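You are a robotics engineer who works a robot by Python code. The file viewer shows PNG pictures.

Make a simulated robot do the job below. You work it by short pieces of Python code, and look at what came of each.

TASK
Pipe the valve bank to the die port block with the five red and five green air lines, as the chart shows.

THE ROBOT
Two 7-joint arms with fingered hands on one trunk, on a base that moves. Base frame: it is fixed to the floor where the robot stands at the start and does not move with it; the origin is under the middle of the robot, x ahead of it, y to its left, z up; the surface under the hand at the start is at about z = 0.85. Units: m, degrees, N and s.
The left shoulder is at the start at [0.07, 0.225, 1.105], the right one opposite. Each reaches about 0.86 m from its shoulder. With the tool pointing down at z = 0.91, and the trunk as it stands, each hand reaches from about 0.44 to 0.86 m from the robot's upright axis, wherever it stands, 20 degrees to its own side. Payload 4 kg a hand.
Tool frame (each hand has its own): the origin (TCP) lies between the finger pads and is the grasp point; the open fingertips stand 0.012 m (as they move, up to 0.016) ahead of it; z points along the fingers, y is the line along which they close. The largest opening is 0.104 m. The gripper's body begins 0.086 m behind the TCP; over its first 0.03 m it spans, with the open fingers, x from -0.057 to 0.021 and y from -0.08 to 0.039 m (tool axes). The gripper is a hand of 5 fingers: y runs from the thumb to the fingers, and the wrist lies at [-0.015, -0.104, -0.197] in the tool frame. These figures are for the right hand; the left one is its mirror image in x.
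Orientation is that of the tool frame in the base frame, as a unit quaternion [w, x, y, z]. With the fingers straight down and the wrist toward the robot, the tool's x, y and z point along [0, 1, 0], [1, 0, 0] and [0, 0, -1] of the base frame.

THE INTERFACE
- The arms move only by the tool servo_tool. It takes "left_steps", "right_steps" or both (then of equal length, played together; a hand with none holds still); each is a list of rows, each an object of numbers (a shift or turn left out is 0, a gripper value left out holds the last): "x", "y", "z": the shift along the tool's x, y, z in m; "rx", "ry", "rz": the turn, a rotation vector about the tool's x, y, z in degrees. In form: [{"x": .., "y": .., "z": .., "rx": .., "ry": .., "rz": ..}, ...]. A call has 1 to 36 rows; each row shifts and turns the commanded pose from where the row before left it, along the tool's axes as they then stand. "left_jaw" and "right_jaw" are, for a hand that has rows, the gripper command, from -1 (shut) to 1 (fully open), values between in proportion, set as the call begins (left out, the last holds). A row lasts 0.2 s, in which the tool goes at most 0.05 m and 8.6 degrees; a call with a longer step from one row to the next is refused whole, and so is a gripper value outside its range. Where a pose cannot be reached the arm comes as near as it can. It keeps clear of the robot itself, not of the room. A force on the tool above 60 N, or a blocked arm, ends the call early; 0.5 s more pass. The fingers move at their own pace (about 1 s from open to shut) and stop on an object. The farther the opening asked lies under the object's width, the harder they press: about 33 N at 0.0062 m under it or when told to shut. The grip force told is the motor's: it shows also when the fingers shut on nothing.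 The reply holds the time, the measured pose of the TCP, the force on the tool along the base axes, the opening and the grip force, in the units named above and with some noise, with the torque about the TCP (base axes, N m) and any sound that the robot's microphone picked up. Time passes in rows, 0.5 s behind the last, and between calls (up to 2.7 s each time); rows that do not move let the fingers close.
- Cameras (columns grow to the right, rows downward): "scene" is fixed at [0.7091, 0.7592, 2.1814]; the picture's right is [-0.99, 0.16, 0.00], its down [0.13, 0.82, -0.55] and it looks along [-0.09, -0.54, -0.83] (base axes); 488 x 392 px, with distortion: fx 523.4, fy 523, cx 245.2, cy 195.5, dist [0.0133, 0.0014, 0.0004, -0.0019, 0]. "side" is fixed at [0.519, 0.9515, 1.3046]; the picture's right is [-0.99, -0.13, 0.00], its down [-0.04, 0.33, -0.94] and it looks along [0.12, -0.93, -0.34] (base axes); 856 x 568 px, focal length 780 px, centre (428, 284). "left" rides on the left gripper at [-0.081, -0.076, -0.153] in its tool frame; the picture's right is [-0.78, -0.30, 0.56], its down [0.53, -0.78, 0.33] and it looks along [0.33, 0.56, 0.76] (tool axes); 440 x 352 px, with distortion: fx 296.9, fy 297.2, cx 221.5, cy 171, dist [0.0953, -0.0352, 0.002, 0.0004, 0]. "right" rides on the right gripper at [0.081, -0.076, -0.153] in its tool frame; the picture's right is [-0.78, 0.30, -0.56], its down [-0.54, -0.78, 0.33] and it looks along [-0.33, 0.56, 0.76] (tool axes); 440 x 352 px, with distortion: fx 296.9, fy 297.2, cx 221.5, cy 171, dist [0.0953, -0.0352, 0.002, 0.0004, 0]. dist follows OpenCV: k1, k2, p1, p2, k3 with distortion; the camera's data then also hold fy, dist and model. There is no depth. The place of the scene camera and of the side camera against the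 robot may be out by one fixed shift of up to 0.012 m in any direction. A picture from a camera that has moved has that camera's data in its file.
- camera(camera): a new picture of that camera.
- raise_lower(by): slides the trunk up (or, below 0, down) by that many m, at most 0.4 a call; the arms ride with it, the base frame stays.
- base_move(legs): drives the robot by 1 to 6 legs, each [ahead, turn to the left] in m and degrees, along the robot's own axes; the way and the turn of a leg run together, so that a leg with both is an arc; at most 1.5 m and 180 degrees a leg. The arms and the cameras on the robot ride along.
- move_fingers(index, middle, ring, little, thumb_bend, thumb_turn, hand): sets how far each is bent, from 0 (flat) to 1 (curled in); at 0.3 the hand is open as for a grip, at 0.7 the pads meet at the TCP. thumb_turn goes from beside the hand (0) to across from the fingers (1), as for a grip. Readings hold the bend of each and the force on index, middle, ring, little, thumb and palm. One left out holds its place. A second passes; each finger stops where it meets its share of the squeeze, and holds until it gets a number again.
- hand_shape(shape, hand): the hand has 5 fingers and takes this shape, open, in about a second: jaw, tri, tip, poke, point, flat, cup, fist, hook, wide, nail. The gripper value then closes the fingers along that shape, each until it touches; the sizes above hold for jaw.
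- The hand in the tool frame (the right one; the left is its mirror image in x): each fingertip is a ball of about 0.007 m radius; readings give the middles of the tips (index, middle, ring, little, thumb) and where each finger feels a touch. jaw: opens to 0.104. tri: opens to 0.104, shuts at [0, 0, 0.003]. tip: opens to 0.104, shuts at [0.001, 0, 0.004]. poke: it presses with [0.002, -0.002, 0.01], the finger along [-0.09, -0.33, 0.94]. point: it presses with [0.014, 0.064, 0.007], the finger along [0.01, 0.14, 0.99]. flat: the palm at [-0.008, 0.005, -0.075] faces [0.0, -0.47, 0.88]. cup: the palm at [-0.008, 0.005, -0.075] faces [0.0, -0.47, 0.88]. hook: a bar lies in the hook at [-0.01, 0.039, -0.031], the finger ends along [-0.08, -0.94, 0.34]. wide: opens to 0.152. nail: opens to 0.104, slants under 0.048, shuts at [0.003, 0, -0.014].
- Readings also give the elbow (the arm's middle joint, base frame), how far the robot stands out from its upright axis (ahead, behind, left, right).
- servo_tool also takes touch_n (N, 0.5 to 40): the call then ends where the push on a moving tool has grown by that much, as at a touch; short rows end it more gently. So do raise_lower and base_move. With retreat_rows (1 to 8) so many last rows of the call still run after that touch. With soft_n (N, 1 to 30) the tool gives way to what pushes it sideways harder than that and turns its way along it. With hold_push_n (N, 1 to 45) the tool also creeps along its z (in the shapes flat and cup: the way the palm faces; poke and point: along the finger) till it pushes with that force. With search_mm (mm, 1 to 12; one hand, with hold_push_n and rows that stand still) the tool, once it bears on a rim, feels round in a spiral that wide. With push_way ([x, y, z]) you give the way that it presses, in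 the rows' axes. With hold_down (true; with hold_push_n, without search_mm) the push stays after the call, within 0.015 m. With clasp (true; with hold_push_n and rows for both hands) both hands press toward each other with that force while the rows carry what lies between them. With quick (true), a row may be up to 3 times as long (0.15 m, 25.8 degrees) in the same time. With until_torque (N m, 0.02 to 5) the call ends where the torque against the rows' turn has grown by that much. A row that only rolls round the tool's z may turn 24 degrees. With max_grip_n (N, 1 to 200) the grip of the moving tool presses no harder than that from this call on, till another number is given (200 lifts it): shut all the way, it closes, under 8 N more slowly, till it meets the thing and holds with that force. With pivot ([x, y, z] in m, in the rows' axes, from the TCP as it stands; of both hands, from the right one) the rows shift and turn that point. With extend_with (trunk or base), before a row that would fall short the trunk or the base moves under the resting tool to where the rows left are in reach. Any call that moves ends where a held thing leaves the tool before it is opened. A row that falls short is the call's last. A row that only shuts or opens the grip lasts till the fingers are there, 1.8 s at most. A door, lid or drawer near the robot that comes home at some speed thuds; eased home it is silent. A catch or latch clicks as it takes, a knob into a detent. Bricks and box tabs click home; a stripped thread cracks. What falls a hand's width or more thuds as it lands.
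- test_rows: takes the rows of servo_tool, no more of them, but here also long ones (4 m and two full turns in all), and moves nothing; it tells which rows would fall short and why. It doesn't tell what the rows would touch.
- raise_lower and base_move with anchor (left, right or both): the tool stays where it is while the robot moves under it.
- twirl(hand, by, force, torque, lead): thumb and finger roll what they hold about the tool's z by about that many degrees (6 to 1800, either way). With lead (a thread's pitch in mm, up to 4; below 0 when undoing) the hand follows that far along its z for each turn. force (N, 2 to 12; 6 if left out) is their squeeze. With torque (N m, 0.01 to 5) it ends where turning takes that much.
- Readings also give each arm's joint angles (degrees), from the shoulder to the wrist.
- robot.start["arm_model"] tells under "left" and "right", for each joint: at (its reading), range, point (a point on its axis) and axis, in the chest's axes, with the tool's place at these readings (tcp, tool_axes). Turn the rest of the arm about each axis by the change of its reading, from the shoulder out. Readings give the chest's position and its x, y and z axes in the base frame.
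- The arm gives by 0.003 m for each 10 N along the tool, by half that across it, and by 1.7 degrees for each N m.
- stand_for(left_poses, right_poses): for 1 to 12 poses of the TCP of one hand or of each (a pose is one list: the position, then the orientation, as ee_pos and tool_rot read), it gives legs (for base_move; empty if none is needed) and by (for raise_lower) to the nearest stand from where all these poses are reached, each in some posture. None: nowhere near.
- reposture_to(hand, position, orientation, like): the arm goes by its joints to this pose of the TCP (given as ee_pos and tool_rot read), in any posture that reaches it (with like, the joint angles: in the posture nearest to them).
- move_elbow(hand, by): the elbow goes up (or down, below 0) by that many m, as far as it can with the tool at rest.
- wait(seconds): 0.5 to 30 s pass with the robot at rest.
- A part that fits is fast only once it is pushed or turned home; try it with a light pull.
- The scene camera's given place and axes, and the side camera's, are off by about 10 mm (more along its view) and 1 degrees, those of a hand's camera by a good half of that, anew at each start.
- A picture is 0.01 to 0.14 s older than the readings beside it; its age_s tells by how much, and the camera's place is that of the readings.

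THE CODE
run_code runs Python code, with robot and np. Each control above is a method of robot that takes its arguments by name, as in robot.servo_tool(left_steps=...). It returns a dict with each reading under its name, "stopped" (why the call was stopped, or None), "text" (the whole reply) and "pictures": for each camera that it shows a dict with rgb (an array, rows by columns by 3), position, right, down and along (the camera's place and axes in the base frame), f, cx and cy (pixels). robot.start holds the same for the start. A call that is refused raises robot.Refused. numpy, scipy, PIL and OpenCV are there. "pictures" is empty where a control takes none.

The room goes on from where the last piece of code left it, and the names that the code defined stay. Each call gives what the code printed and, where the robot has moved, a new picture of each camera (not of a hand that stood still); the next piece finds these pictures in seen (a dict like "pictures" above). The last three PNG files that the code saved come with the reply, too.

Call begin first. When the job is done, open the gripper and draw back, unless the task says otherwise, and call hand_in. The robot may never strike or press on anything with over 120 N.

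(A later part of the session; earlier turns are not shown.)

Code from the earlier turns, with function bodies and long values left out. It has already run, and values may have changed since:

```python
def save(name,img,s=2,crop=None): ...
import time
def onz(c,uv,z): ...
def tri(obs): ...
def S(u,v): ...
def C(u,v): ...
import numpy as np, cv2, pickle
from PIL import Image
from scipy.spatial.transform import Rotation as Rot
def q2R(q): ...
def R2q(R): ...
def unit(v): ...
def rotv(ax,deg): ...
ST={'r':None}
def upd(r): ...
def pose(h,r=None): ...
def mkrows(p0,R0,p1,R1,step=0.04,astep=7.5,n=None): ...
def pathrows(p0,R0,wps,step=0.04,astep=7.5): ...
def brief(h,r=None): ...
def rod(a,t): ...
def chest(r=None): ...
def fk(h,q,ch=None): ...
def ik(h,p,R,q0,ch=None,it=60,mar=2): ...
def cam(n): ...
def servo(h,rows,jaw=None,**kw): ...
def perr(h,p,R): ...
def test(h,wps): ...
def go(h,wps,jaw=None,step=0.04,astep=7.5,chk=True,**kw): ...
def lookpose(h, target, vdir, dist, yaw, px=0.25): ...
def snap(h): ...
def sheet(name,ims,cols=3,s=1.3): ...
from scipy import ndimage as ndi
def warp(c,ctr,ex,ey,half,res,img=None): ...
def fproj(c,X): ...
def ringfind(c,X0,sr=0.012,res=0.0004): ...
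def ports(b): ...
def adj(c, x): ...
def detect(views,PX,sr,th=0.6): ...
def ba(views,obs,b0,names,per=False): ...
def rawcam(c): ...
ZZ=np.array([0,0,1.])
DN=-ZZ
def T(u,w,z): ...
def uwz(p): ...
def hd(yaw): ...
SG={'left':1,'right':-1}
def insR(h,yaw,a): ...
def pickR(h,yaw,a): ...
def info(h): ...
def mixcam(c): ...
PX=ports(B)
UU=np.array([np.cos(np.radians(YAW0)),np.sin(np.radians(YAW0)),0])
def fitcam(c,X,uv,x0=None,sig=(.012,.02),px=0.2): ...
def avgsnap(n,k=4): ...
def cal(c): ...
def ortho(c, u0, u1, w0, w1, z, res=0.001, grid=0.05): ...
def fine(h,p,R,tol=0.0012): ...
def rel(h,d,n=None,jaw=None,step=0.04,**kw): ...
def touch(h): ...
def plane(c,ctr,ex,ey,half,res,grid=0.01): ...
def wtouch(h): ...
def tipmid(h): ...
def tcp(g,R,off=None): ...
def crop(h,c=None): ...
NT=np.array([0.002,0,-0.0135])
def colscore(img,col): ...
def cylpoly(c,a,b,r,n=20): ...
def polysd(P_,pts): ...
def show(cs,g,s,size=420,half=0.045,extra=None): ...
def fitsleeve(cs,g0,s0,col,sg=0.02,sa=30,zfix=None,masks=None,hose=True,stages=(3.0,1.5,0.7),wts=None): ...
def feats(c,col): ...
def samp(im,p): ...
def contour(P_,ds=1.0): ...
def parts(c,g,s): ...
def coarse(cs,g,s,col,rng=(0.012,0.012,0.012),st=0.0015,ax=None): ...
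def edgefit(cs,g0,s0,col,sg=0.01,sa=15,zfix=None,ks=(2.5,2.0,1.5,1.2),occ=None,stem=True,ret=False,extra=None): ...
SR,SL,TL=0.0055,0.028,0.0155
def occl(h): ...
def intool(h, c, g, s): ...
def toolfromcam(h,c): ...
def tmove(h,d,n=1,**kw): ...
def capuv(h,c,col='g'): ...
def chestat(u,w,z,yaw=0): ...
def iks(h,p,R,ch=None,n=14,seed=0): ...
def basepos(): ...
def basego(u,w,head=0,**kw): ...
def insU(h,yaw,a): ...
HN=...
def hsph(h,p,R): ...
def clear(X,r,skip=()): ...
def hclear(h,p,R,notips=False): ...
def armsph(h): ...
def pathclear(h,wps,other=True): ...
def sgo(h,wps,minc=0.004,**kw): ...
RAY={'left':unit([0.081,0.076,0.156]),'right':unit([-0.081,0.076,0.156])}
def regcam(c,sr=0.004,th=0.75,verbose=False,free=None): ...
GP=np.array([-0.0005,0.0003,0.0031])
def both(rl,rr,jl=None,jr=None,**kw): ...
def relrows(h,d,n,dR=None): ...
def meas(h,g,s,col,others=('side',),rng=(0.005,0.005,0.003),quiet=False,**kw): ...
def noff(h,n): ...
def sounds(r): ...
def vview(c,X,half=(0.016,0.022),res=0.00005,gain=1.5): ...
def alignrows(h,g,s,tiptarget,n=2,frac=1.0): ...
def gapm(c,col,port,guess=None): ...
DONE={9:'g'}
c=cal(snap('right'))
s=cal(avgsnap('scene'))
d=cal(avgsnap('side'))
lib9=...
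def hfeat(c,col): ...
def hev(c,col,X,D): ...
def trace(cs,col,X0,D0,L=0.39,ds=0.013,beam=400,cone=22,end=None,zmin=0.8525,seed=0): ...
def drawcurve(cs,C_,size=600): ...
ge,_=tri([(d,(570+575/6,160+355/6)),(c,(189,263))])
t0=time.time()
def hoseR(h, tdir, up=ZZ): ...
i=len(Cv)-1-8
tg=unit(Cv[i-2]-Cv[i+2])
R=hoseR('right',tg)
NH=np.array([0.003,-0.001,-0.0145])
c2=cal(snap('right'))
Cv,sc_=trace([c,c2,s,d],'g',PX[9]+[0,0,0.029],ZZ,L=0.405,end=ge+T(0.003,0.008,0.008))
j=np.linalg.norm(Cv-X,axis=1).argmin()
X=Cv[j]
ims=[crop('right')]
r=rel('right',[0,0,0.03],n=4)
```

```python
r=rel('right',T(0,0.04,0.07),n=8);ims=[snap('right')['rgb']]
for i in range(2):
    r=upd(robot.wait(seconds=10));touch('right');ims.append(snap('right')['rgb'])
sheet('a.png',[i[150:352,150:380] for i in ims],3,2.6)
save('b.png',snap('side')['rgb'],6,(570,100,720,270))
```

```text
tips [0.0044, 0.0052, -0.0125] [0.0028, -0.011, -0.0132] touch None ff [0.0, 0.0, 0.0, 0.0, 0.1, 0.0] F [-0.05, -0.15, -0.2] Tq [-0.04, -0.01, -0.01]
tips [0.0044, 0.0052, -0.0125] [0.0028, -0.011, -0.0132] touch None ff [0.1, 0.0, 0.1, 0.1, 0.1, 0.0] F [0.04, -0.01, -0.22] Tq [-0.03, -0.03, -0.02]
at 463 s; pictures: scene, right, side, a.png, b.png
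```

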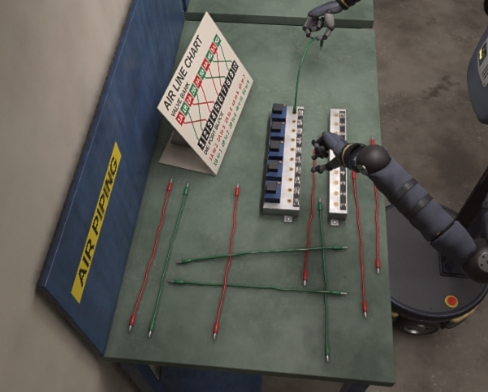

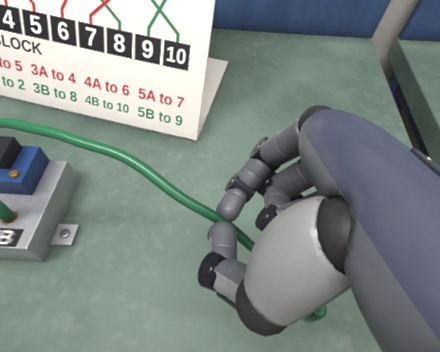

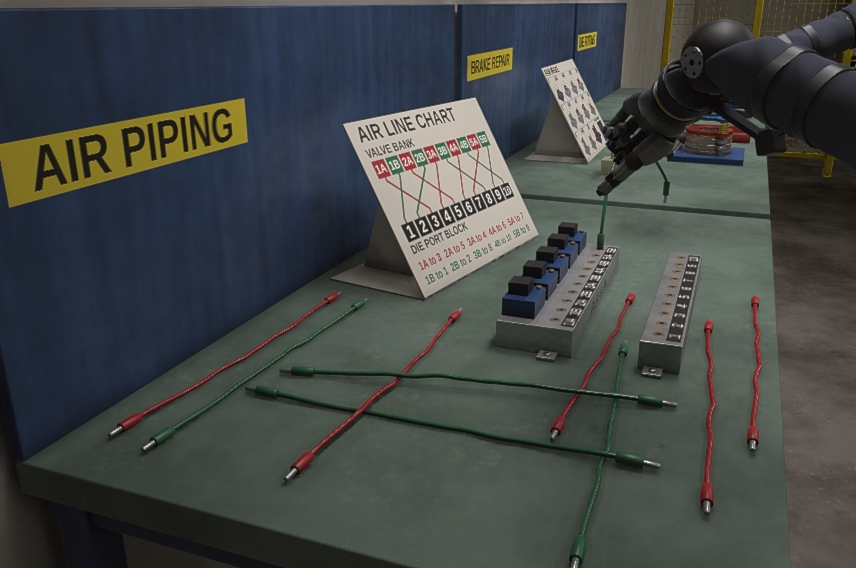

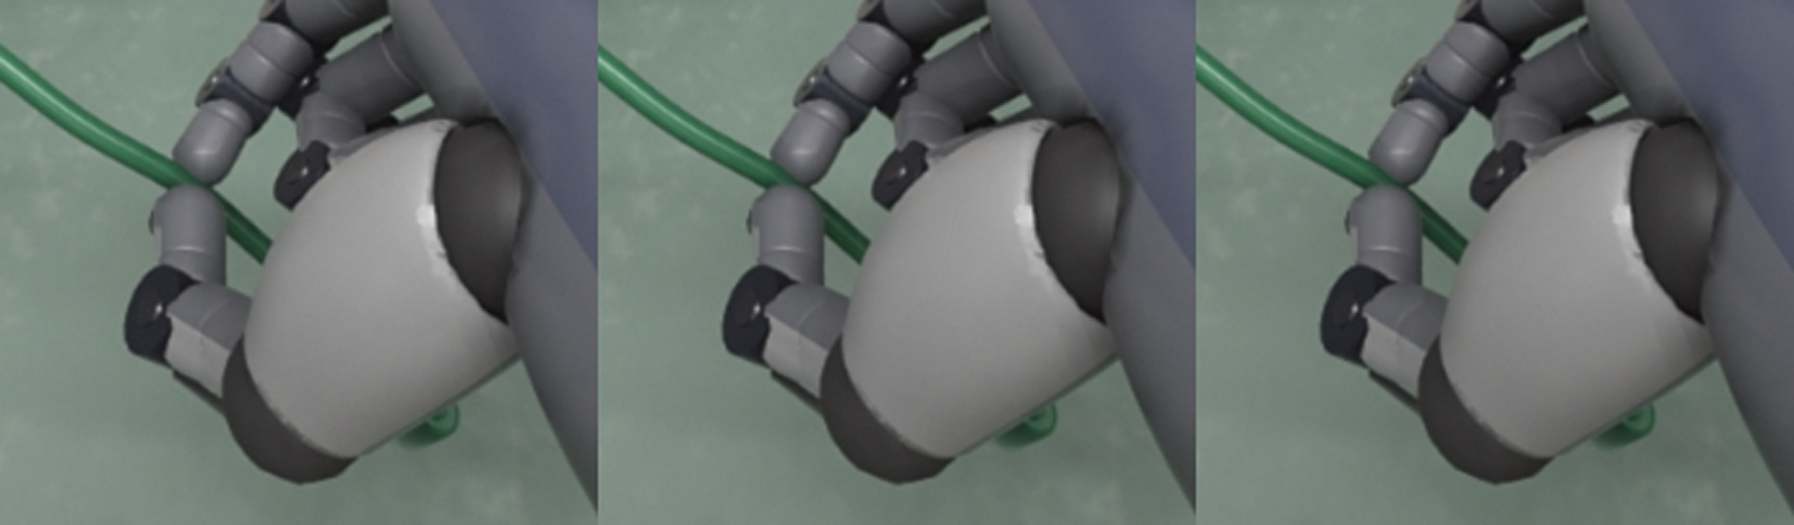

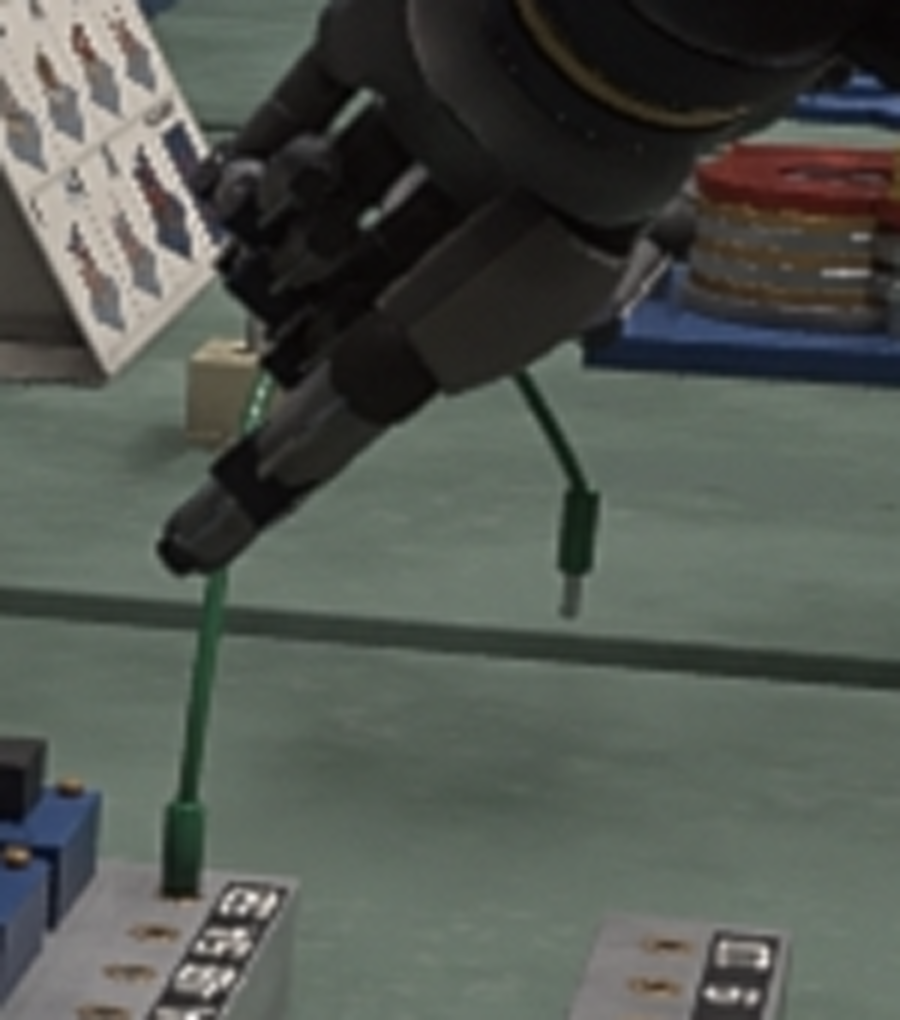

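```python
c=cal(snap('right'));d=cal(snap('side'));s=cal(snap('scene'))
g,_=tri([(d,(570+578/6,100+532/6)),(c,(150+420/2.6,150+425/2.6))]);g1,sc1=coarse([d,c,s],g,DN,'g',(0.012,0.02,0.012));g2,s2,q=edgefit([d,c],g1,DN,'g',sa=3)
pr,Rr=pose('right');pin=pr+Rr@NH;print(uwz(g2),uwz(s2),q,'top-pinch',uwz(g2-s2*SL/2-pin),'dir',uwz(-Rr[:,0]))
def stub(dirn,L,lam=0.06):
    # end of a tip-loaded hose that leaves along dirn
    dirn=unit(dirn);hz=unit([dirn[0],dirn[1],0]+1e-9*UU);th0=np.arccos(-dirn[2]);n=20;ds=L/n;th=np.full(n,th0)
    for it in range(200):
        xs=np.cumsum(np.sin(th)*ds);M=(xs[-1]-np.r_[0,xs[:-1]])/lam**2;th=0.85*th+0.15*(th0-np.cumsum(M*ds)+M*ds/2)
    return hz*np.sum(np.sin(th))*ds+DN*np.sum(np.cos(th))*ds
for lam in(0.05,0.06,0.07,0.08): print(lam,uwz(stub(-Rr[:,0],0.104,lam)))
def hh(pa,Ra,pb,Rb):
    X,r=hsph('left',pa,Ra);Y,q=hsph('right',pb,Rb);D=np.linalg.norm(X[:,None]-Y[None],axis=2)-r[:,None]-q[None];i,j=np.unravel_index(D.argmin(),D.shape);return round(float(D.min()),3),HN[i],HN[j]
port=PX[18];RA=insU('left',0,58);gA=port+[0,0,0.05];pA=gA-RA@GP
for yaw in(-60,-90,-120,-150):
  for a_ in(70,90,110):
    R=pickR('right',yaw,a_);pinch=gA+[0,0,0.014]-stub(-R[:,0],0.104,0.065);p=tcp(pinch,R,NH)
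    print(yaw,a_,uwz(pinch),hh(pA,RA,p,R),test('right',[(p+[0,0,0.03],R)]).split('\n')[0][:60])
```

```text
[ 0.3977 -0.5392  0.945 ] [ 0.0475 -0.034  -0.9983] {'rms': 0.27, 'n': [42, 26], 'dr': array([-0.2, -0.1])} top-pinch [-0.0294 -0.067  -0.0636] dir [-0.2106 -0.8096 -0.5478]
0.05 [-0.0113 -0.0434 -0.0912]
0.06 [-0.0131 -0.0504 -0.0878]
0.07 [-0.0147 -0.0564 -0.0844]
0.08 [-0.0159 -0.0612 -0.0812]
-60 70 [ 0.2959 -0.1431  0.9924] (-0.015, 'palm3', 'tmcp') every row is in reach
-60 90 [ 0.3011 -0.1522  1.0139] (-0.01, 'palm3', 'tmcp') every row is in reach
-60 110 [ 0.3082 -0.1645  1.0313] (0.005, 'palm3', 'tip_') every row is in reach
-90 70 [ 0.3413 -0.1309  0.9924] (0.033, 'wrist', 'palm4') every row is in reach
-90 90 [ 0.3413 -0.1414  1.0139] (0.031, 'palm3', 'tmcp') every row is in reach
-90 110 [ 0.3413 -0.1556  1.0313] (0.028, 'palm3', 'tmcp') every row is in reach
-120 70 [ 0.3868 -0.1431  0.9924] (0.055, 'tip_', 'ttip') every row is in reach
-120 90 [ 0.3816 -0.1522  1.0139] (0.05, 'ldip', 'ldip') every row is in reach
-120 110 [ 0.3745 -0.1645  1.0313] (0.038, 'ldip', 'ldip') every row is in reach
-150 70 [ 0.4201 -0.1764  0.9924] (0.06, 'lpip', 'lpip') every row is in reach
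-150 90 [ 0.4111 -0.1816  1.0139] (0.045, 'lpip', 'lpip') every row is in reach
-150 110 [ 0.3988 -0.1887  1.0313] (0.031, 'lpip', 'lpip') every row is in reach
at 463 s; pictures: scene, side
```

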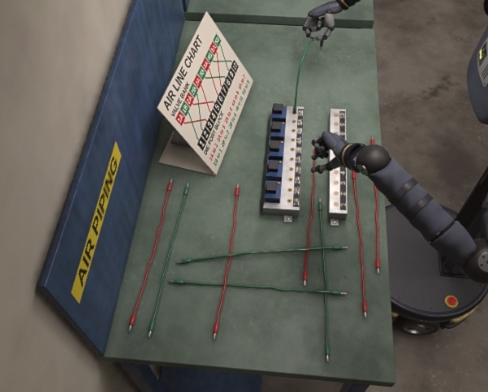

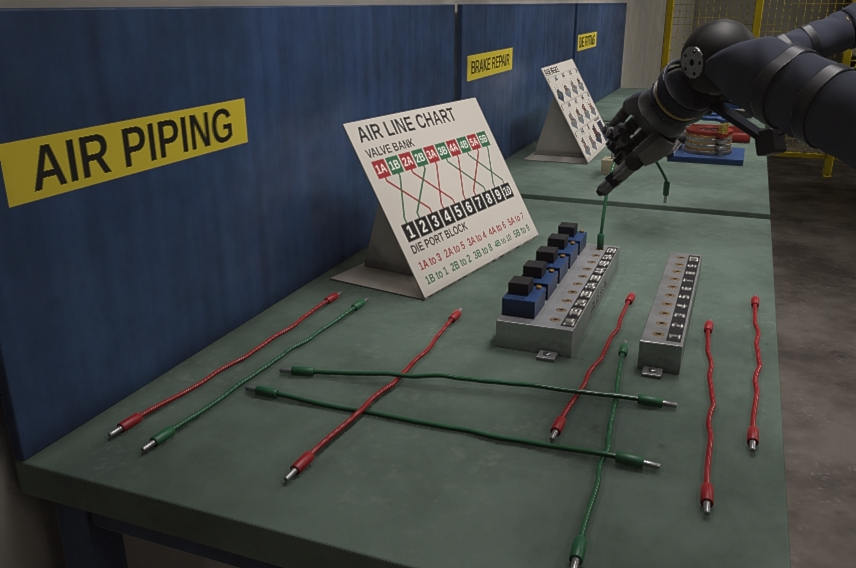

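```python
LAM=0.11
R=pickR('right',-160,100);pinch=port+[0,0,0.075+0.014]-stub(-R[:,0],0.098,LAM);print(uwz(pinch))
R1=pickR('right',-125,115)
wps=[(tcp(T(0.41,-0.36,1.07),R1,NH),R1),(tcp(pinch+[0,0,0.02],R,NH),R),(tcp(pinch,R,NH),R)]
print(pathclear('right',wps));sgo('right',wps,step=0.015,astep=5);upd(robot.wait(seconds=2));info('right')
d=cal(snap('side'));s=cal(snap('scene'));c=cal(snap('right'));l=cal(snap('left'))
g1,sc1=coarse([d,s,l],port+[0,0,0.075],DN,'g',(0.03,0.03,0.02),st=0.002);print(uwz(g1-port),sc1)
Image.fromarray(show([d,s,l,c],g1,DN,450,0.06)).save('a.png')
```

```text
[ 0.425  -0.1915  1.019 ]
(0.1128, 'other:mmcp', 'wrist')
right uwz [ 0.4252 -0.1909  1.0052] q [67.5, 15.5, -89.7, 95.2, 40.0, -113.5, 148.0] elb [ 0.2667 -0.4135  1.2242] F [-0.6, 0.6, 0.1] w 0.0 ff [0.0, 0.1, 0.1, 0.1, 0.0, 0.0] chest [-0.0963 -0.1113  1.3468]
[-0.004  0.016  0.075] 0.35406520512575906
at 470 s; pictures: scene, right, side, a.png
```

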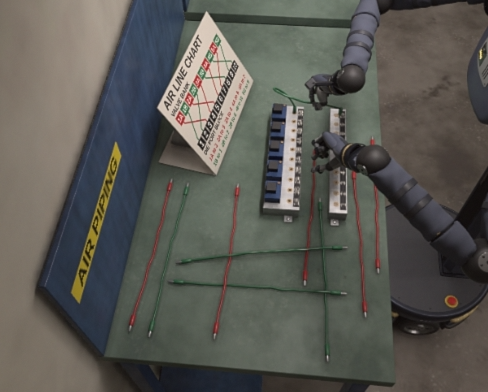

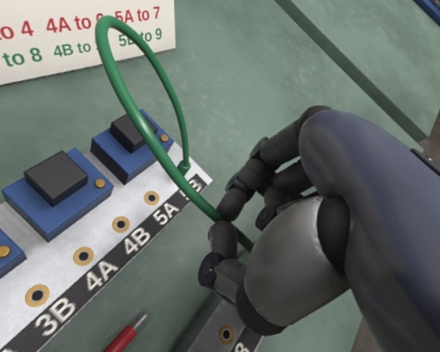

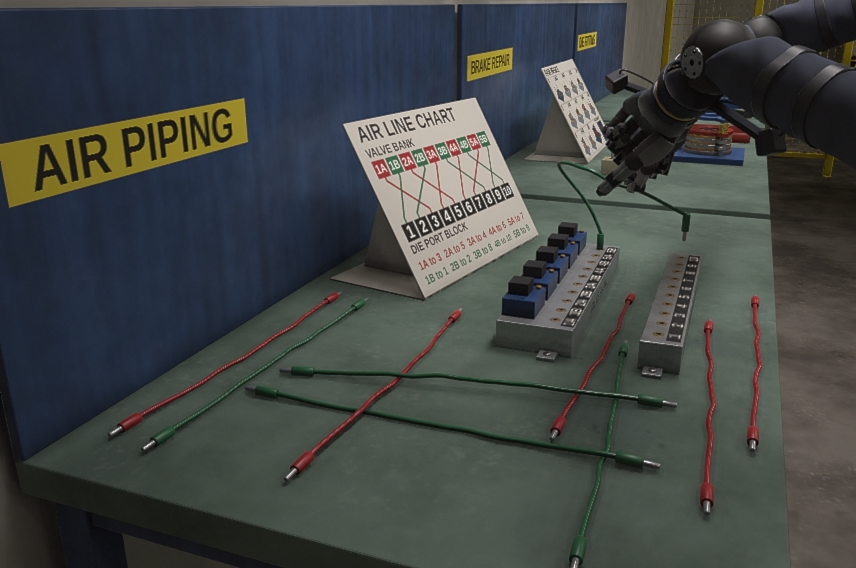

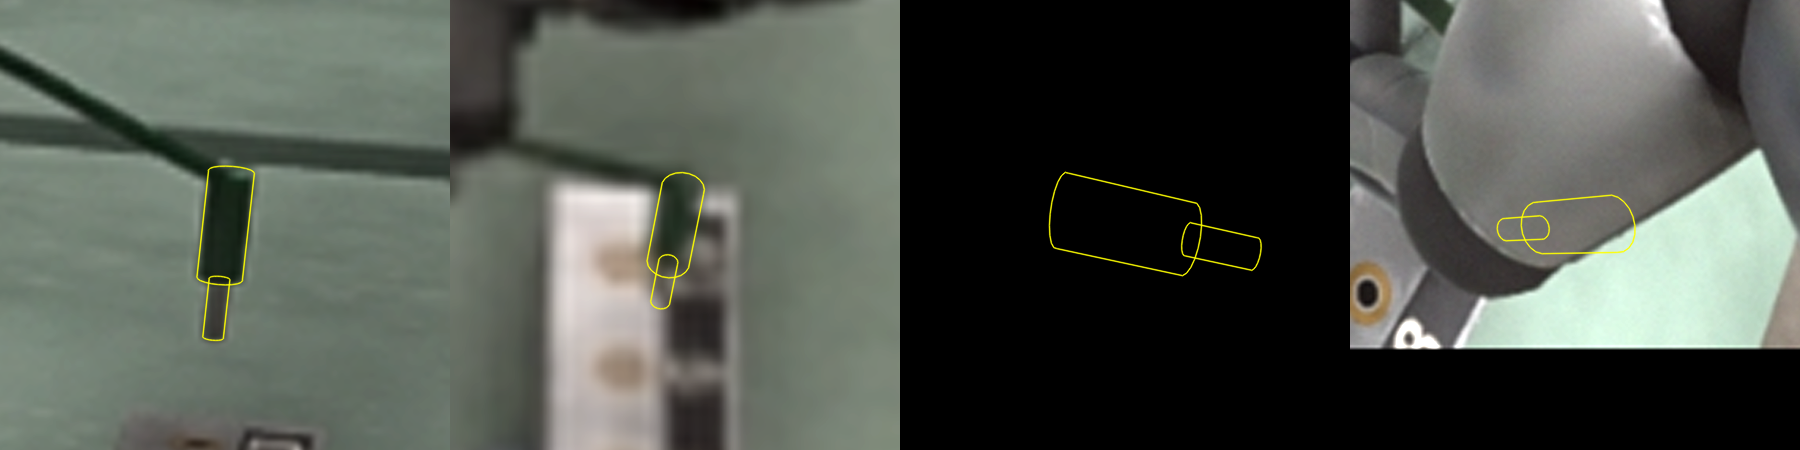

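```python
lib10=r'''
LT=SL/2+TL
def vaxis(c,X):
    v=unit(np.cross(ZZ,X-c['position']));return v if v@UU>0 else -v
def stemline(c,col,port,ztip,x0=0.,k0=0.,rx=0.004,sleeve=True,sk=0.08):
    # centre line of the stem in the upright plane through the port; x at the tip, slope dx/dz
    v=vaxis(c,port);res=0.0001;zc=ztip+0.02
    ch,L,Y=feats(c,col);Yi,X,_=warp(c,port+[0,0,zc],v,DN,(0.016,0.024),res,img=Y.astype(np.float32));Ci=warp(c,port+[0,0,zc],v,DN,(0.016,0.024),res,img=ch.astype(np.float32))[0];Li=warp(c,port+[0,0,zc],v,DN,(0.016,0.024),res,img=L.astype(np.float32))[0]
    mpp=np.linalg.norm(port-c['position'])/c['f'];sg=max(0.0003,0.35*mpp)/res
    gx=ndi.gaussian_filter(Yi,(3,sg),order=(0,1))*mpp/res;gl=ndi.gaussian_filter(Li,(3,sg),order=(0,1))*mpp/res;gc=ndi.gaussian_filter(Ci,(3,sg),order=(0,1))*mpp/res
    xs=x0+np.arange(-rx,rx+1e-9,0.00005);ks=k0+np.arange(-0.2,0.2001,0.01)
    def at(G,z,off):
        xx=(xs[:,None,None]+ks[None,:,None]*z[None,None]+off+0.016)/res;yy=np.broadcast_to((0.024+0.02-z)/res,xx.shape)
        return ndi.map_coordinates(G,[yy,xx],order=1,mode='nearest')
    z=np.arange(max(0.002,0.0035-ztip+0.0),0.0135,0.0007);r=0.00265
    a,b=at(gx,z,-r),at(gx,z,r);fn=lambda t: np.sqrt(np.maximum(t,0)+0.02)
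    Sd=(fn(-a)+fn(b)).mean(-1);Sb=(fn(np.abs(a))+fn(np.abs(b))).mean(-1)
    S_=Sd if c['name']=='side' else 0.5*(Sd+Sb)
    if sleeve:
        z=np.arange(0.018,0.041,0.001);r=0.0056
        S_=S_+0.8*(fn(-at(gl,z,-r)+2*at(gc,z,-r))+fn(at(gl,z,r)-2*at(gc,z,r))).mean(-1)
    S_=S_-0.02*((ks-k0)[None]/sk)**2
    i,j=np.unravel_index(S_.argmax(),S_.shape);return xs[i],ks[j],v,float(S_[i,j])
def stempose(cs,col,port,tip0,s0,rx=0.004):
    A=[];b=[];k=[];q=[]
    for c in cs:
        v=vaxis(c,port);x,kk,v,sc_=stemline(c,col,port,tip0[2]-port[2],(tip0-port)@v,-(s0@v),rx,sleeve=c['name']!='side',sk=0.08 if c['name']!='side' else 0.05);A.append(v[:2]);b.append(x);k.append(kk);q.append((round(x*1e3,2),round(kk,2),round(sc_,2)))
    A=np.array(A);t=np.linalg.lstsq(A,np.array(b),rcond=None)[0]
    w=np.array([1 if c['name']!='side' else 0.5 for c in cs]);sl=np.linalg.lstsq(np.vstack([A*w[:,None],0.25*np.eye(2)]),np.r_[np.array(k)*w,-0.25*s0[:2]],rcond=None)[0]
    return np.array([port[0]+t[0],port[1]+t[1],tip0[2]]),unit([-sl[0],-sl[1],-1]),q
def vv(c,X,half=(0.013,0.022),res=0.00012,gain=1.5,up=0.012):
    v=vaxis(c,X);im,_,_=warp(c,X+[0,0,up],v,DN,half,res);im=np.clip(im*gain,0,255).astype(np.uint8);H,W_=im.shape[:2];y=int(H//2+up/res)
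    for k in(-0.0026,0.0026): cv2.line(im,(int(W_//2+k/res),y-10),(int(W_//2+k/res),H),(0,255,255),1)
    cv2.line(im,(0,y),(25,y),(0,255,255),1);return im
def zfit(c,col,g,s,rz=0.004):
    g0,_=coarse([c],g,s,col,(0,0,rz),st=0.0006)
    g2,s2,q=edgefit([c],g0,s,col,occ=occl(c['name']),sa=2,stem=False,ks=(1.5,1.2),extra=lambda gg,ss:np.r_[(gg-g)[:2]/0.0005]);return g2[2]
def freeports(): return [k for k in range(20) if k not in DONE]
def look(h,n=1): return [regcam(cal(snap(h)),free=freeports()),cal(avgsnap('side',n))]
def occall(h):
    X,r=hsph(h,*pose(h));t=np.array(ST['r'][h+'_fingertips']);p,R=pose(h);o=occl(h)
    th,ix=t[4],t[0]
    return o+[(p+R@(th+np.array([0,-0.012,-0.017])),0.0095),(p+R@(th+np.array([0,-0.018,-0.03])),0.0105),(p+R@(ix+np.array([0,0.01,-0.013])),0.009),(p+R@(ix+np.array([0,0.015,-0.022])),0.009)]
def measure(h,g,col,rng=(0.005,0.005,0.003),sa=1.5,s=DN):
    cs=look(h,2);g1,sc1=coarse(cs,g,s,col,rng) if rng else (g,0)
    g2,s2,q=edgefit(cs,g1,s,col,occ=occall(h),sa=sa);gt,st_=intool(h,cs[0],g2,s2)
    print('  t',ST['r']['time_s'],'sleeve',uwz(g2),uwz(s2)[:2],'tool',gt,q['rms'],q['n'],round(sc1,2));return g2,s2,gt,st_,cs,sc1
def straddle(h,g,col,yaw,a,via=(),rng=(0.012,0.014,0.008)):
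    R=insU(h,yaw,a);nf=R.T@hd(yaw);p=g-R@(GP+0.04*RAY[h])
    sgo(h,list(via)+[(p,R)],jaw=-0.55,step=0.025,astep=7);fine(h,p,R,0.002)
    g2,s2,gt,st_,cs,sc1=measure(h,g,col,rng);ims=[show(cs,g2,s2,300,0.04)]
    assert sc1>0.5,'plug not found'
    tmove(h,gt-GP-0.022*nf,3);tmove(h,0.022*nf,3)
    for i in range(4):
        g2,s2,gt,st_,cs,sc1=measure(h,g2,col,(0.003,0.003,0.002));e=gt-GP
        if abs(e@nf)<0.0006 and abs(e[1])<0.0015 and abs(e@st_)<0.002: break
        if i<3: tmove(h,e,1)
    ims.append(show(cs,g2,s2,300,0.04));return g2,s2,gt,st_,ims
'''
open('lib10.py','w').write(lib10); exec(lib10)
tgt=port+[0,0,0.058];rel('right',tgt-g1,n=3);upd(robot.wait(seconds=1))
g2,s2,gt,st_,ims=straddle('left',tgt,'g',0,56,via=[(T(0.30,-0.05,1.0),insU('left',0,56))])
Image.fromarray(np.hstack(ims)).save('a.png');info('left')
```

```text
t 476.9 sleeve [ 0.3431 -0.2287  0.946 ] [-0.0107  0.0093] tool [0.015  0.0241 0.0372] 0.28 [130, 56] 0.94
  t 479.0 sleeve [ 0.3468 -0.2301  0.9447] [ 0.0198 -0.0019] tool [0.     0.0022 0.006 ] 0.5 [155, 17] 0.7
  t 479.4 sleeve [ 0.3484 -0.2308  0.9447] [-0.0633  0.0377] tool [0.0011 0.0001 0.0055] 0.55 [162, 22] 0.7
  t 480.0 sleeve [ 0.3451 -0.2293  0.9454] [-0.1065  0.0501] tool [-0.0016 -0.0014  0.    ] 0.44 [173, 25] 0.68
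  t 480.6 sleeve [ 0.3489 -0.2311  0.9447] [-0.0683  0.0386] tool [0.0009 0.0029 0.0068] 0.52 [166, 19] 0.71
left uwz [ 0.3421 -0.2293  0.9476] q [0.4, 2.4, -49.0, 105.2, -9.1, -40.9, -56.0] elb [-0.0088  0.1113  1.0142] F [1.2, -0.4, 0.2] w 0.0257 ff [0.1, 0.1, 0.1, 0.0, 0.1, 0.0] chest [-0.0965 -0.1115  1.3463]
at 481 s; pictures: scene, right, left, side, a.png
```

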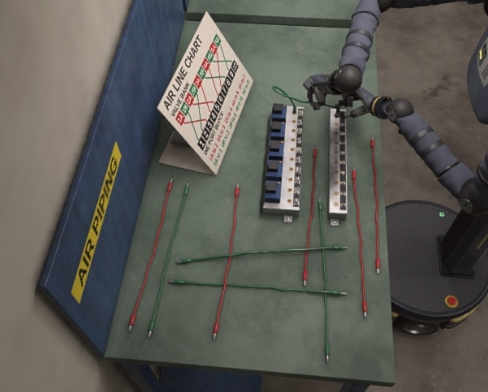

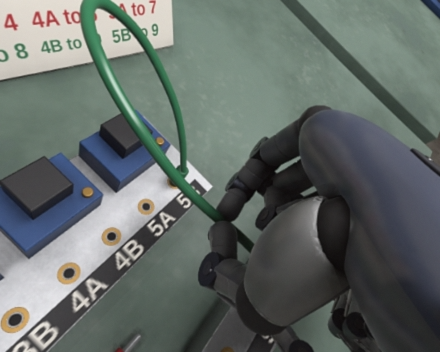

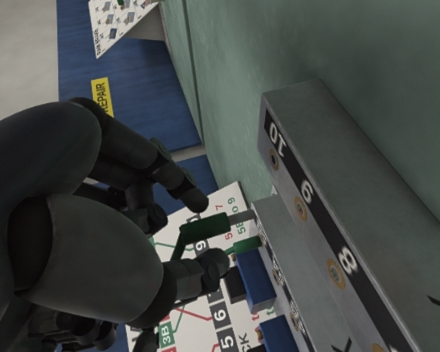

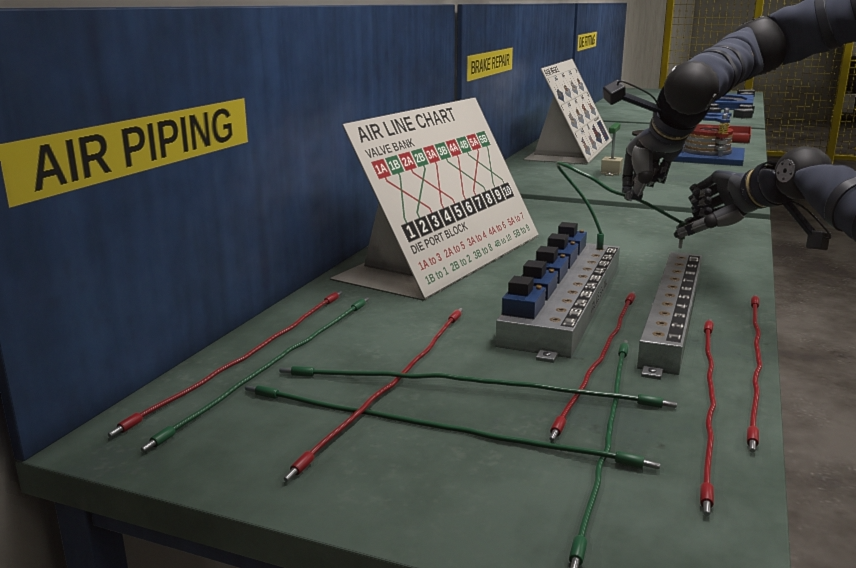

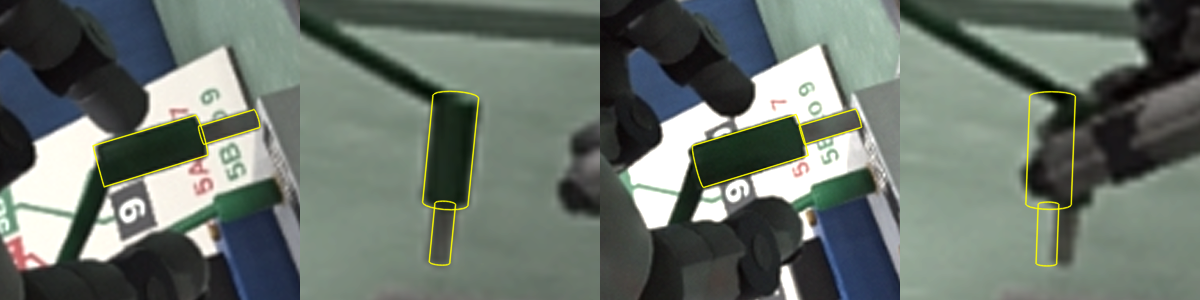

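```python
lib11=r'''
def restem(h,g,s,col,cs=None,rx=0.003,rz=0.003,base=None,n=2):
    cs=cs or look(h,n);tip=g+s*LT
    b=tip-[0,0,0.01] if base is None else base
    tip,s,q=stempose(cs,col,b,tip,s,rx)
    z=zfit(cs[0],col,tip-s*LT,s,rz);tip[2]=z+s[2]*LT
    tip,s,q=stempose(cs,col,b,tip,s,0.001)
    return tip-s*LT,s,cs,q
def centre(h,g,col,nf):
    for i in range(4):
        g,s,cs,q=restem(h,g,DN,col);gt,st_=intool(h,cs[0],g,s);e=gt-GP
        print('  t',ST['r']['time_s'],'sleeve',uwz(g),uwz(s)[:2],'n,y,s: %.4f %.4f %.4f'%(e@nf,e[1],e@st_),q)
        if abs(e@nf)<0.0006 and abs(e[1])<0.0015 and abs(e@st_)<0.002: break
        if i<3: tmove(h,e,1)
    return g,s,gt,st_,cs
def straddle(h,g,col,yaw,a,via=(),rng=(0.012,0.014,0.008)):
    R=insU(h,yaw,a);nf=R.T@hd(yaw);p=g-R@(GP+0.045*RAY[h])
    sgo(h,list(via)+[(p,R)],jaw=-0.55,step=0.025,astep=7);fine(h,p,R,0.002)
    g2,s2,gt,st_,cs,sc1=measure(h,g,col,rng);ims=[show(cs,g2,s2,300,0.04)]
    if sc1<0.55:
        Image.fromarray(ims[0]).save('a.png');raise RuntimeError('plug not found')
    tmove(h,gt-GP-0.022*nf,3);tmove(h,0.022*nf,3)
    g2,s2,gt,st_,cs=centre(h,g2,col,nf)
    ims.append(show(cs,g2,s2,300,0.04));return g2,s2,gt,st_,ims
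'''
open('lib11.py','w').write(lib11); exec(lib11)
nf=insU('left',0,56).T@hd(0)
g2,s2,gt,st_,cs=centre('left',T(0.3431,-0.2287,0.946),'g',nf)
Image.fromarray(show(cs,g2,s2,450,0.04)).save('a.png')
```

```text
t 480.6 sleeve [ 0.343  -0.2283  0.9466] [-0. -0.] n,y,s: -0.0019 -0.0003 -0.0010 [(np.float64(0.35), np.float64(0.0), 6.53), (np.float64(-0.05), np.float64(0.0), 3.01)]
  t 481.3 sleeve [ 0.3429 -0.2283  0.9466] [ 0.0078 -0.0033] n,y,s: -0.0000 0.0003 -0.0003 [(np.float64(-0.05), np.float64(-0.0), 6.53), (np.float64(0.05), np.float64(-0.01), 2.93)]
at 481 s; pictures: scene, side, a.png
```

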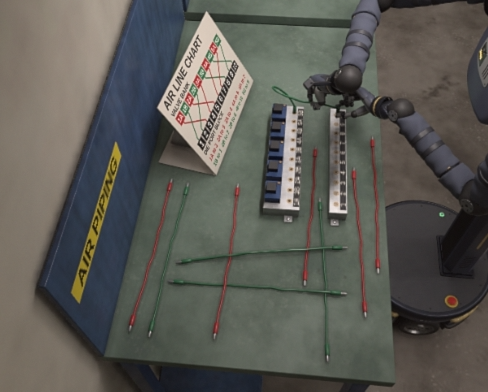

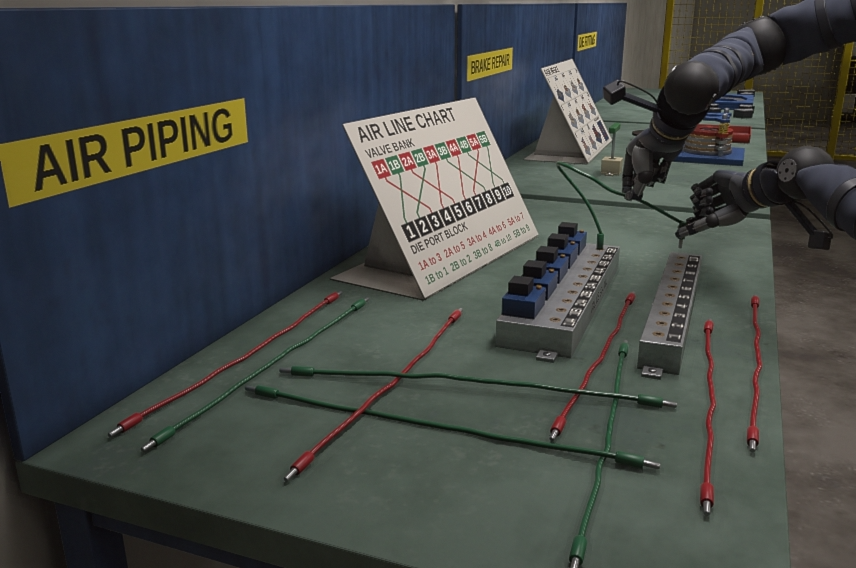

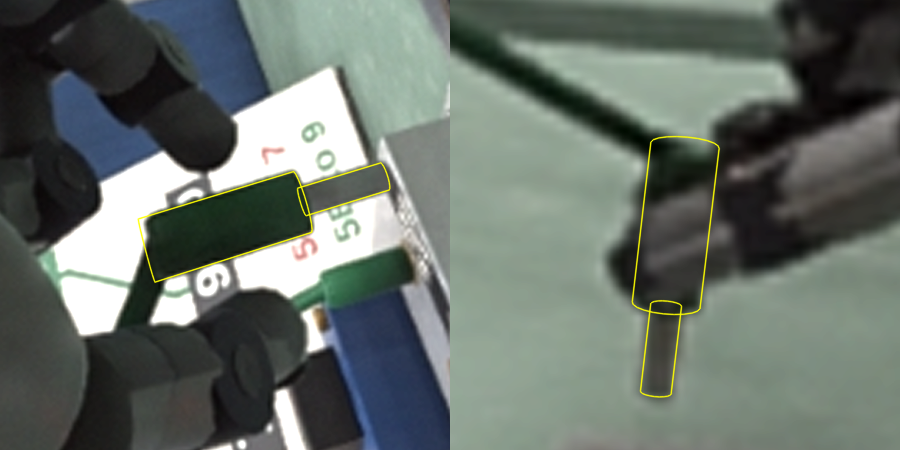

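```python
lib12=r'''
def oth(h): return 'right' if h=='left' else 'left'
def servo2(h,rows,orows=None,**kw):
    if orows is None: return servo(h,rows,**kw)
    return both(rows,orows,**kw) if h=='left' else both(orows,rows,**kw)
def alignrows(h,g,s,tiptarget,n=2,frac=1.0):
    p,R=pose(h);dR=Rot.from_rotvec(np.cross(s,DN)*frac).as_matrix();tip=g+s*LT
    return mkrows(p,R,tiptarget+dR@(p-tip),dR@R,n=n),unit(dR@s)
def aim(h,g,s,col,port,nf,hz=0.003,follow=None,tol=0.0004,nmax=5,ims=None):
    for i in range(nmax+1):
        tip=g+s*LT;e=port+[0,0,hz]-tip;tilt=np.degrees(np.arccos(-s[2]))
        if i>0 and np.linalg.norm(e[:2])<tol and tilt<3.5 and abs(e[2])<0.0025 or i==nmax: break
        big=np.linalg.norm(e)>0.006
        rows,s=alignrows(h,g,s,port+[0,0,hz+(0.0015 if big else 0)],n=max(1,int(np.linalg.norm(e)/0.008)+1),frac=(1.0 if tilt>2.5 else 0))
        r=servo2(h,rows,relrows(oth(h),e+follow,len(rows)) if (big and follow is not None) else None)
        g,s,cs,q=restem(h,port+[0,0,hz+(0.0015 if big else 0)]-s*LT,s,col,base=port,rx=0.004 if big else 0.0025,n=3)
        print('  t',r['time_s'],'tip',uwz(g+s*LT-port)*1e3,'s',uwz(s)[:2],'noff',noff(h,nf),[tuple(map(float,x)) for x in q])
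        if r[h+'_finger forces'][0]<1: raise RuntimeError('lost the sleeve')
    if ims is not None: ims+= [vv(c,port) for c in cs]
    return g,s
def gapm(c,col,port,lo=0.0,hi=0.02):
    g0,_=coarse([c],port+[0,0,SL/2+(lo+hi)/2],DN,col,(0,0,(hi-lo)/2),st=0.0007)
    g2,s2,q=edgefit([c],g0,DN,col,occ=occl(c['name']),sa=3,stem=False,ks=(1.5,1.2),extra=lambda g,s:(g-port)[:2]/0.0005);return g2[2]-port[2]-SL/2
'''
open('lib12.py','w').write(lib12); exec(lib12)
r=servo('left',[{}]*4,jaw=-1,max_grip_n=5);touch('left')
g2,s2,cs,q=restem('left',g2,DN,'g');print(uwz(g2),uwz(s2),noff('left',nf));ims=[]
g2,s2=aim('left',g2,s2,'g',port,nf,follow=np.array([0,0,-0.004]),ims=ims)
Image.fromarray(np.hstack(ims)).save('a.png')
```

```text
tips [-0.0011, 0.0098, 0.0044] [-0.0004, -0.0122, 0.0027] touch [[-0.0012, 0.0057, 0.0041], None, None, None, [0.001, -0.007, 0.0041]] ff [4.6, 0.1, 0.0, 0.0, 4.5, 0.0] F [0.0, -0.27, 0.1] Tq [0.0, 0.02, 0.03]
[ 0.3427 -0.2273  0.9466] [ 0.0264  0.0499 -0.9984] 0.0008
  t 484.5 tip [4.9482 1.1196 3.216 ] s [0.0353 0.0664] noff 0.0002 [(3.1, -0.07, 3.85), (5.0, -0.05, 2.0)]
  t 485.1 tip [-1.2443 -0.1411  2.933 ] s [ 0.0135 -0.0465] noff -0.0003 [(-0.65, 0.04, 3.7), (-1.25, -0.01, 2.32)]
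  t 485.8 tip [1.483  0.3634 4.102 ] s [0.056  0.0069] noff 0.0 [(0.95, -0.03, 3.71), (1.5, -0.06, 2.15)]
  t 486.4 tip [-0.9186 -0.6246  1.8988] s [-0.0005 -0.01  ] noff -0.0006 [(-0.95, 0.01, 3.85), (-0.95, 0.0, 2.12)]
  t 486.8 tip [ 0.5219 -0.4053  2.5092] s [0.0161 0.0034] noff -0.0006 [(-0.15, -0.01, 3.83), (0.5, -0.02, 2.25)]
at 487 s; pictures: scene, right, left, side, a.png
```

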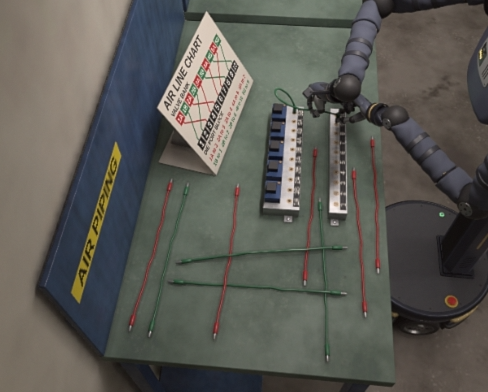

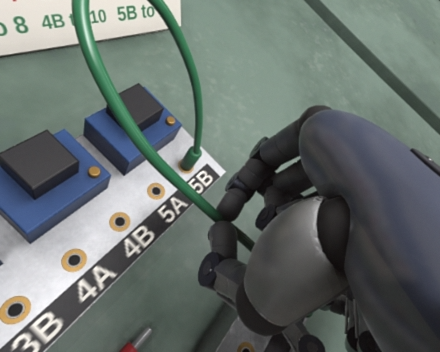

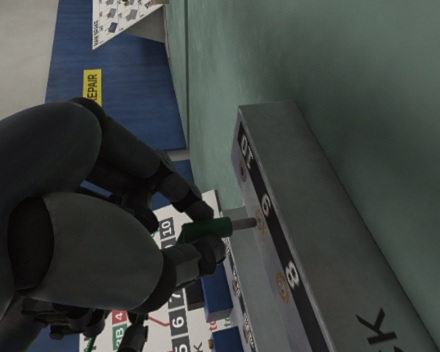

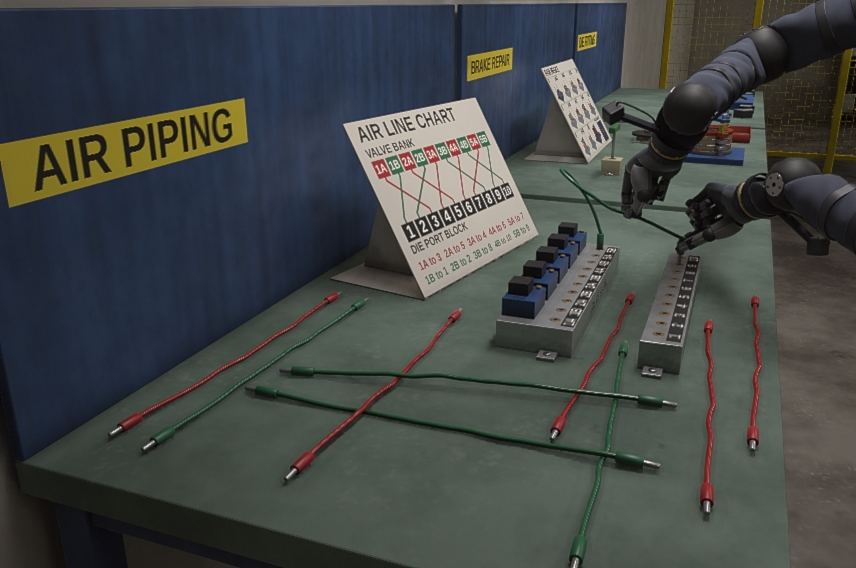

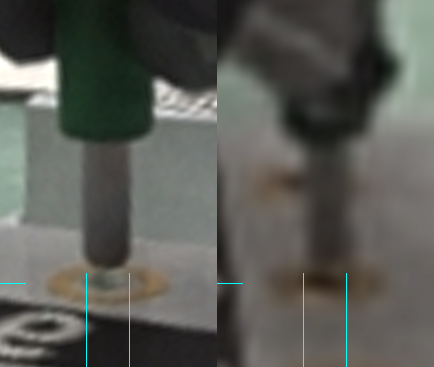

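```python
h='left';col='g'
r=servo(h,relrows(h,T(-0.0003,0.0002,0),1)+[{}])
g2,s2,cs,q=restem(h,g2,s2,col,base=port,rx=0.002,n=3);print(uwz(g2+s2*LT-port)*1e3)
r=servo(h,relrows(h,[0,0,-0.014],10),touch_n=2.5)
cs=look(h);print('gap',gapm(cs[0],col,port),r[h+'_ft_force'],noff(h,nf))
Image.fromarray(np.hstack([vv(c,port) for c in cs])).save('a.png')
```

```text
[ 0.818  -0.3215  2.8047]
STOPPED: stopped in row 9 (left hand): the force on the tool changed by as much as was asked; the commanded pose now lies on the row's line, as far along as the tool got
gap 0.011162618306006301 [0.8, 0.5, 0.1] -0.0004
at 490 s; pictures: scene, left, side, a.png
```

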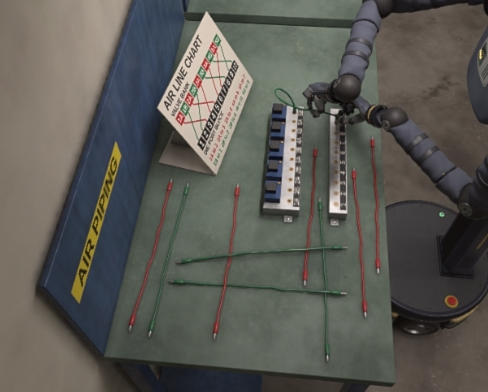

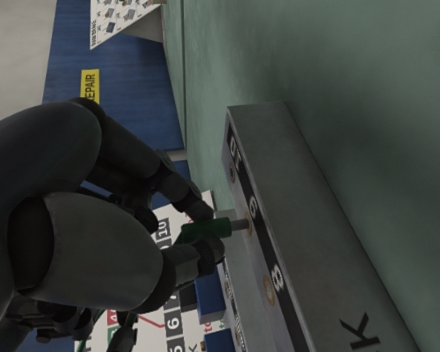

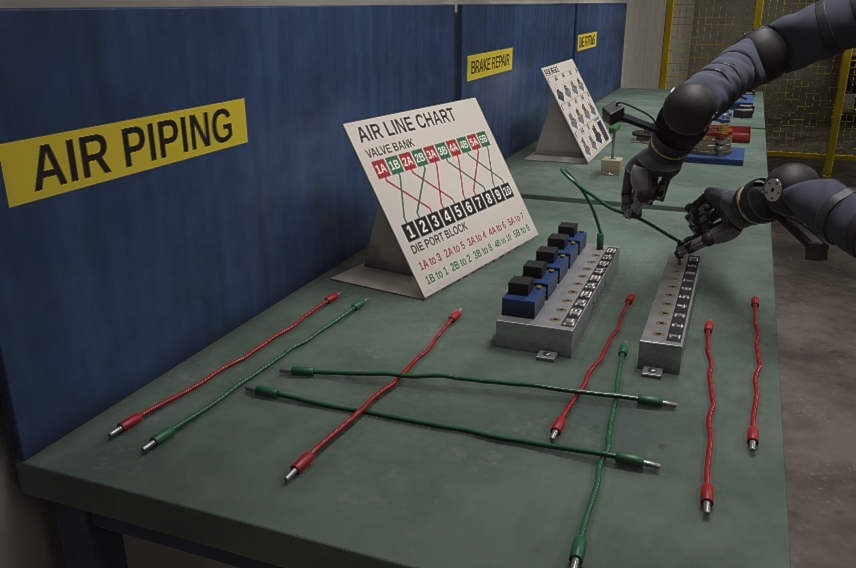

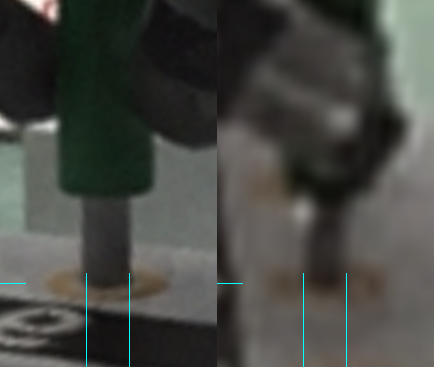

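```python
import os
import inspect
info('left');info('right');print(GP,NT,NH,RAY,SL,LT,nf,uwz(port),uwz(g),s)
```

```text
left uwz [ 0.3389 -0.2227  0.9178] q [1.0, 4.6, -47.6, 102.5, -0.3, -38.3, -54.3] elb [-0.0039  0.1235  1.0145] F [0.8, 0.5, 0.1] w 0.0081 ff [4.5, 0.0, 0.1, 0.0, 4.5, 0.1] chest [-0.0964 -0.1125  1.3466]
right uwz [ 0.4273 -0.2042  0.9599] q [64.4, 16.4, -92.8, 91.8, 36.9, -107.8, 148.3] elb [ 0.2603 -0.4173  1.2071] F [0.8, -0.6, -0.6] w 0.0 ff [0.0, 0.0, 0.1, 0.0, 0.0, 0.0] chest [-0.0964 -0.1125  1.3466]
[-0.0005  0.0003  0.0031] [ 0.002   0.     -0.0135] [ 0.003  -0.001  -0.0145] {'left': array([0.423 , 0.3969, 0.8146]), 'right': array([-0.423 ,  0.3969,  0.8146])} 0.028 0.0295 [ 0.5592 -0.      0.829 ] [ 0.3413 -0.2219  0.8903] [ 0.3968 -0.5389  0.9428] {'position': array([0.7059, 0.7562, 2.1714]), 'right': array([-0.9889,  0.1473, -0.0169]), 'down': array([ 0.1326,  0.8275, -0.5456]), 'along': array([-0.0664, -0.5418, -0.8379]), 'f': 523.4, 'cx': 245.2, 'cy': 195.5, 'fy': 523.0, 'dist': array([ 0.0133,  0.0014,  0.0004, -0.0019,  0.    ]), 'model': 'radial', 'age_s': 0.088, 'rgb': array([[[119, 110,  99],
        [119, 111, 100],
        [120, 111, 101],
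        ...,
        [ 16,  12,  14],
        [ 15,  11,  12],
        [ 13,  11,  11]],

       [[118, 109,  98],
        [119, 110,  99],
        [120, 110, 100],
        ...,
        [ 15,  12,  13],
        [ 13,  10,  11],
        [ 15,  12,  13]],

       [[118, 109,  98],
        [119, 109,  99],
        [119, 110,  99],
        ...,
        [ 15,  11,  13],
        [ 14,  11,  11],
        [ 16,  13,  13]],

       ...,

       [[117, 106,  94],
        [118, 107,  95],
        [118, 108,  95],
        ...,
        [ 93,  84,  77],
        [ 97,  87,  80],
        [ 96,  85,  79]],

       [[118, 107,  96],
        [117, 106,  94],
        [117, 107,  95],
        ...,
        [ 96,  87,  80],
        [ 96,  86,  79],
        [ 97,  86,  80]],

       [[117, 105,  94],
        [117, 106,  95],
        [117, 106,  95],
        ...,
        [ 98,  88,  82],
        [ 97,  87,  81],
        [ 97,  86,  81]]], shape=(392, 488, 3), dtype=uint8), 'name': 'scene', 'cal': True, 'Fg': (array([[0., 0., 0., ..., 0., 0., 0.],
       [0., 0., 0., ..., 0., 0., 0.],
       [0., 0., 0., ..., 0., 0., 0.],
       ...,
       [0., 0., 0., ..., 0., 0., 0.],
       [0., 0., 0., ..., 0., 0., 0.],
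       [0., 0., 0., ..., 0., 0., 0.]], shape=(392, 488), dtype=float32), array([[11.3578, 11.3578, 11.4018, ...,  5.099 ,  5.    ,  4.7958],
       [11.3137, 11.3578, 11.4018, ...,  5.    ,  4.7958,  5.    ],
       [11.3137, 11.3578, 11.3578, ...,  5.    ,  4.899 ,  5.099 ],
       ...,
       [11.2694, 11.3137, 11.3137, ..., 10.1489, 10.3441, 10.2956],
       [11.3137, 11.2694, 11.2694, ..., 10.2956, 10.2956, 10.3441],
       [11.2694, 11.2694, 11.2694, ..., 10.3923, 10.3441, 10.3441]], shape=(392, 488), dtype=float32), array([[10.924 , 10.9545, 10.9848, ...,  4.899 ,  4.761 ,  4.6547],
       [10.8781, 10.924 , 10.9545, ...,  4.8305,  4.6188,  4.8305],
       [10.8781, 10.9087, 10.924 , ...,  4.7958,  4.6904,  4.899 ],
       ...,
       [10.7548, 10.8012, 10.8167, ...,  9.7297,  9.8995,  9.8319],
       [10.8167, 10.7548, 10.7858, ...,  9.8826,  9.8489,  9.8826],
       [10.7393, 10.7703, 10.7703, ...,  9.9666,  9.9163,  9.8995]], shape=(392, 488), dtype=float32))}
at 490 s; pictures: none, as the robot has not moved
```

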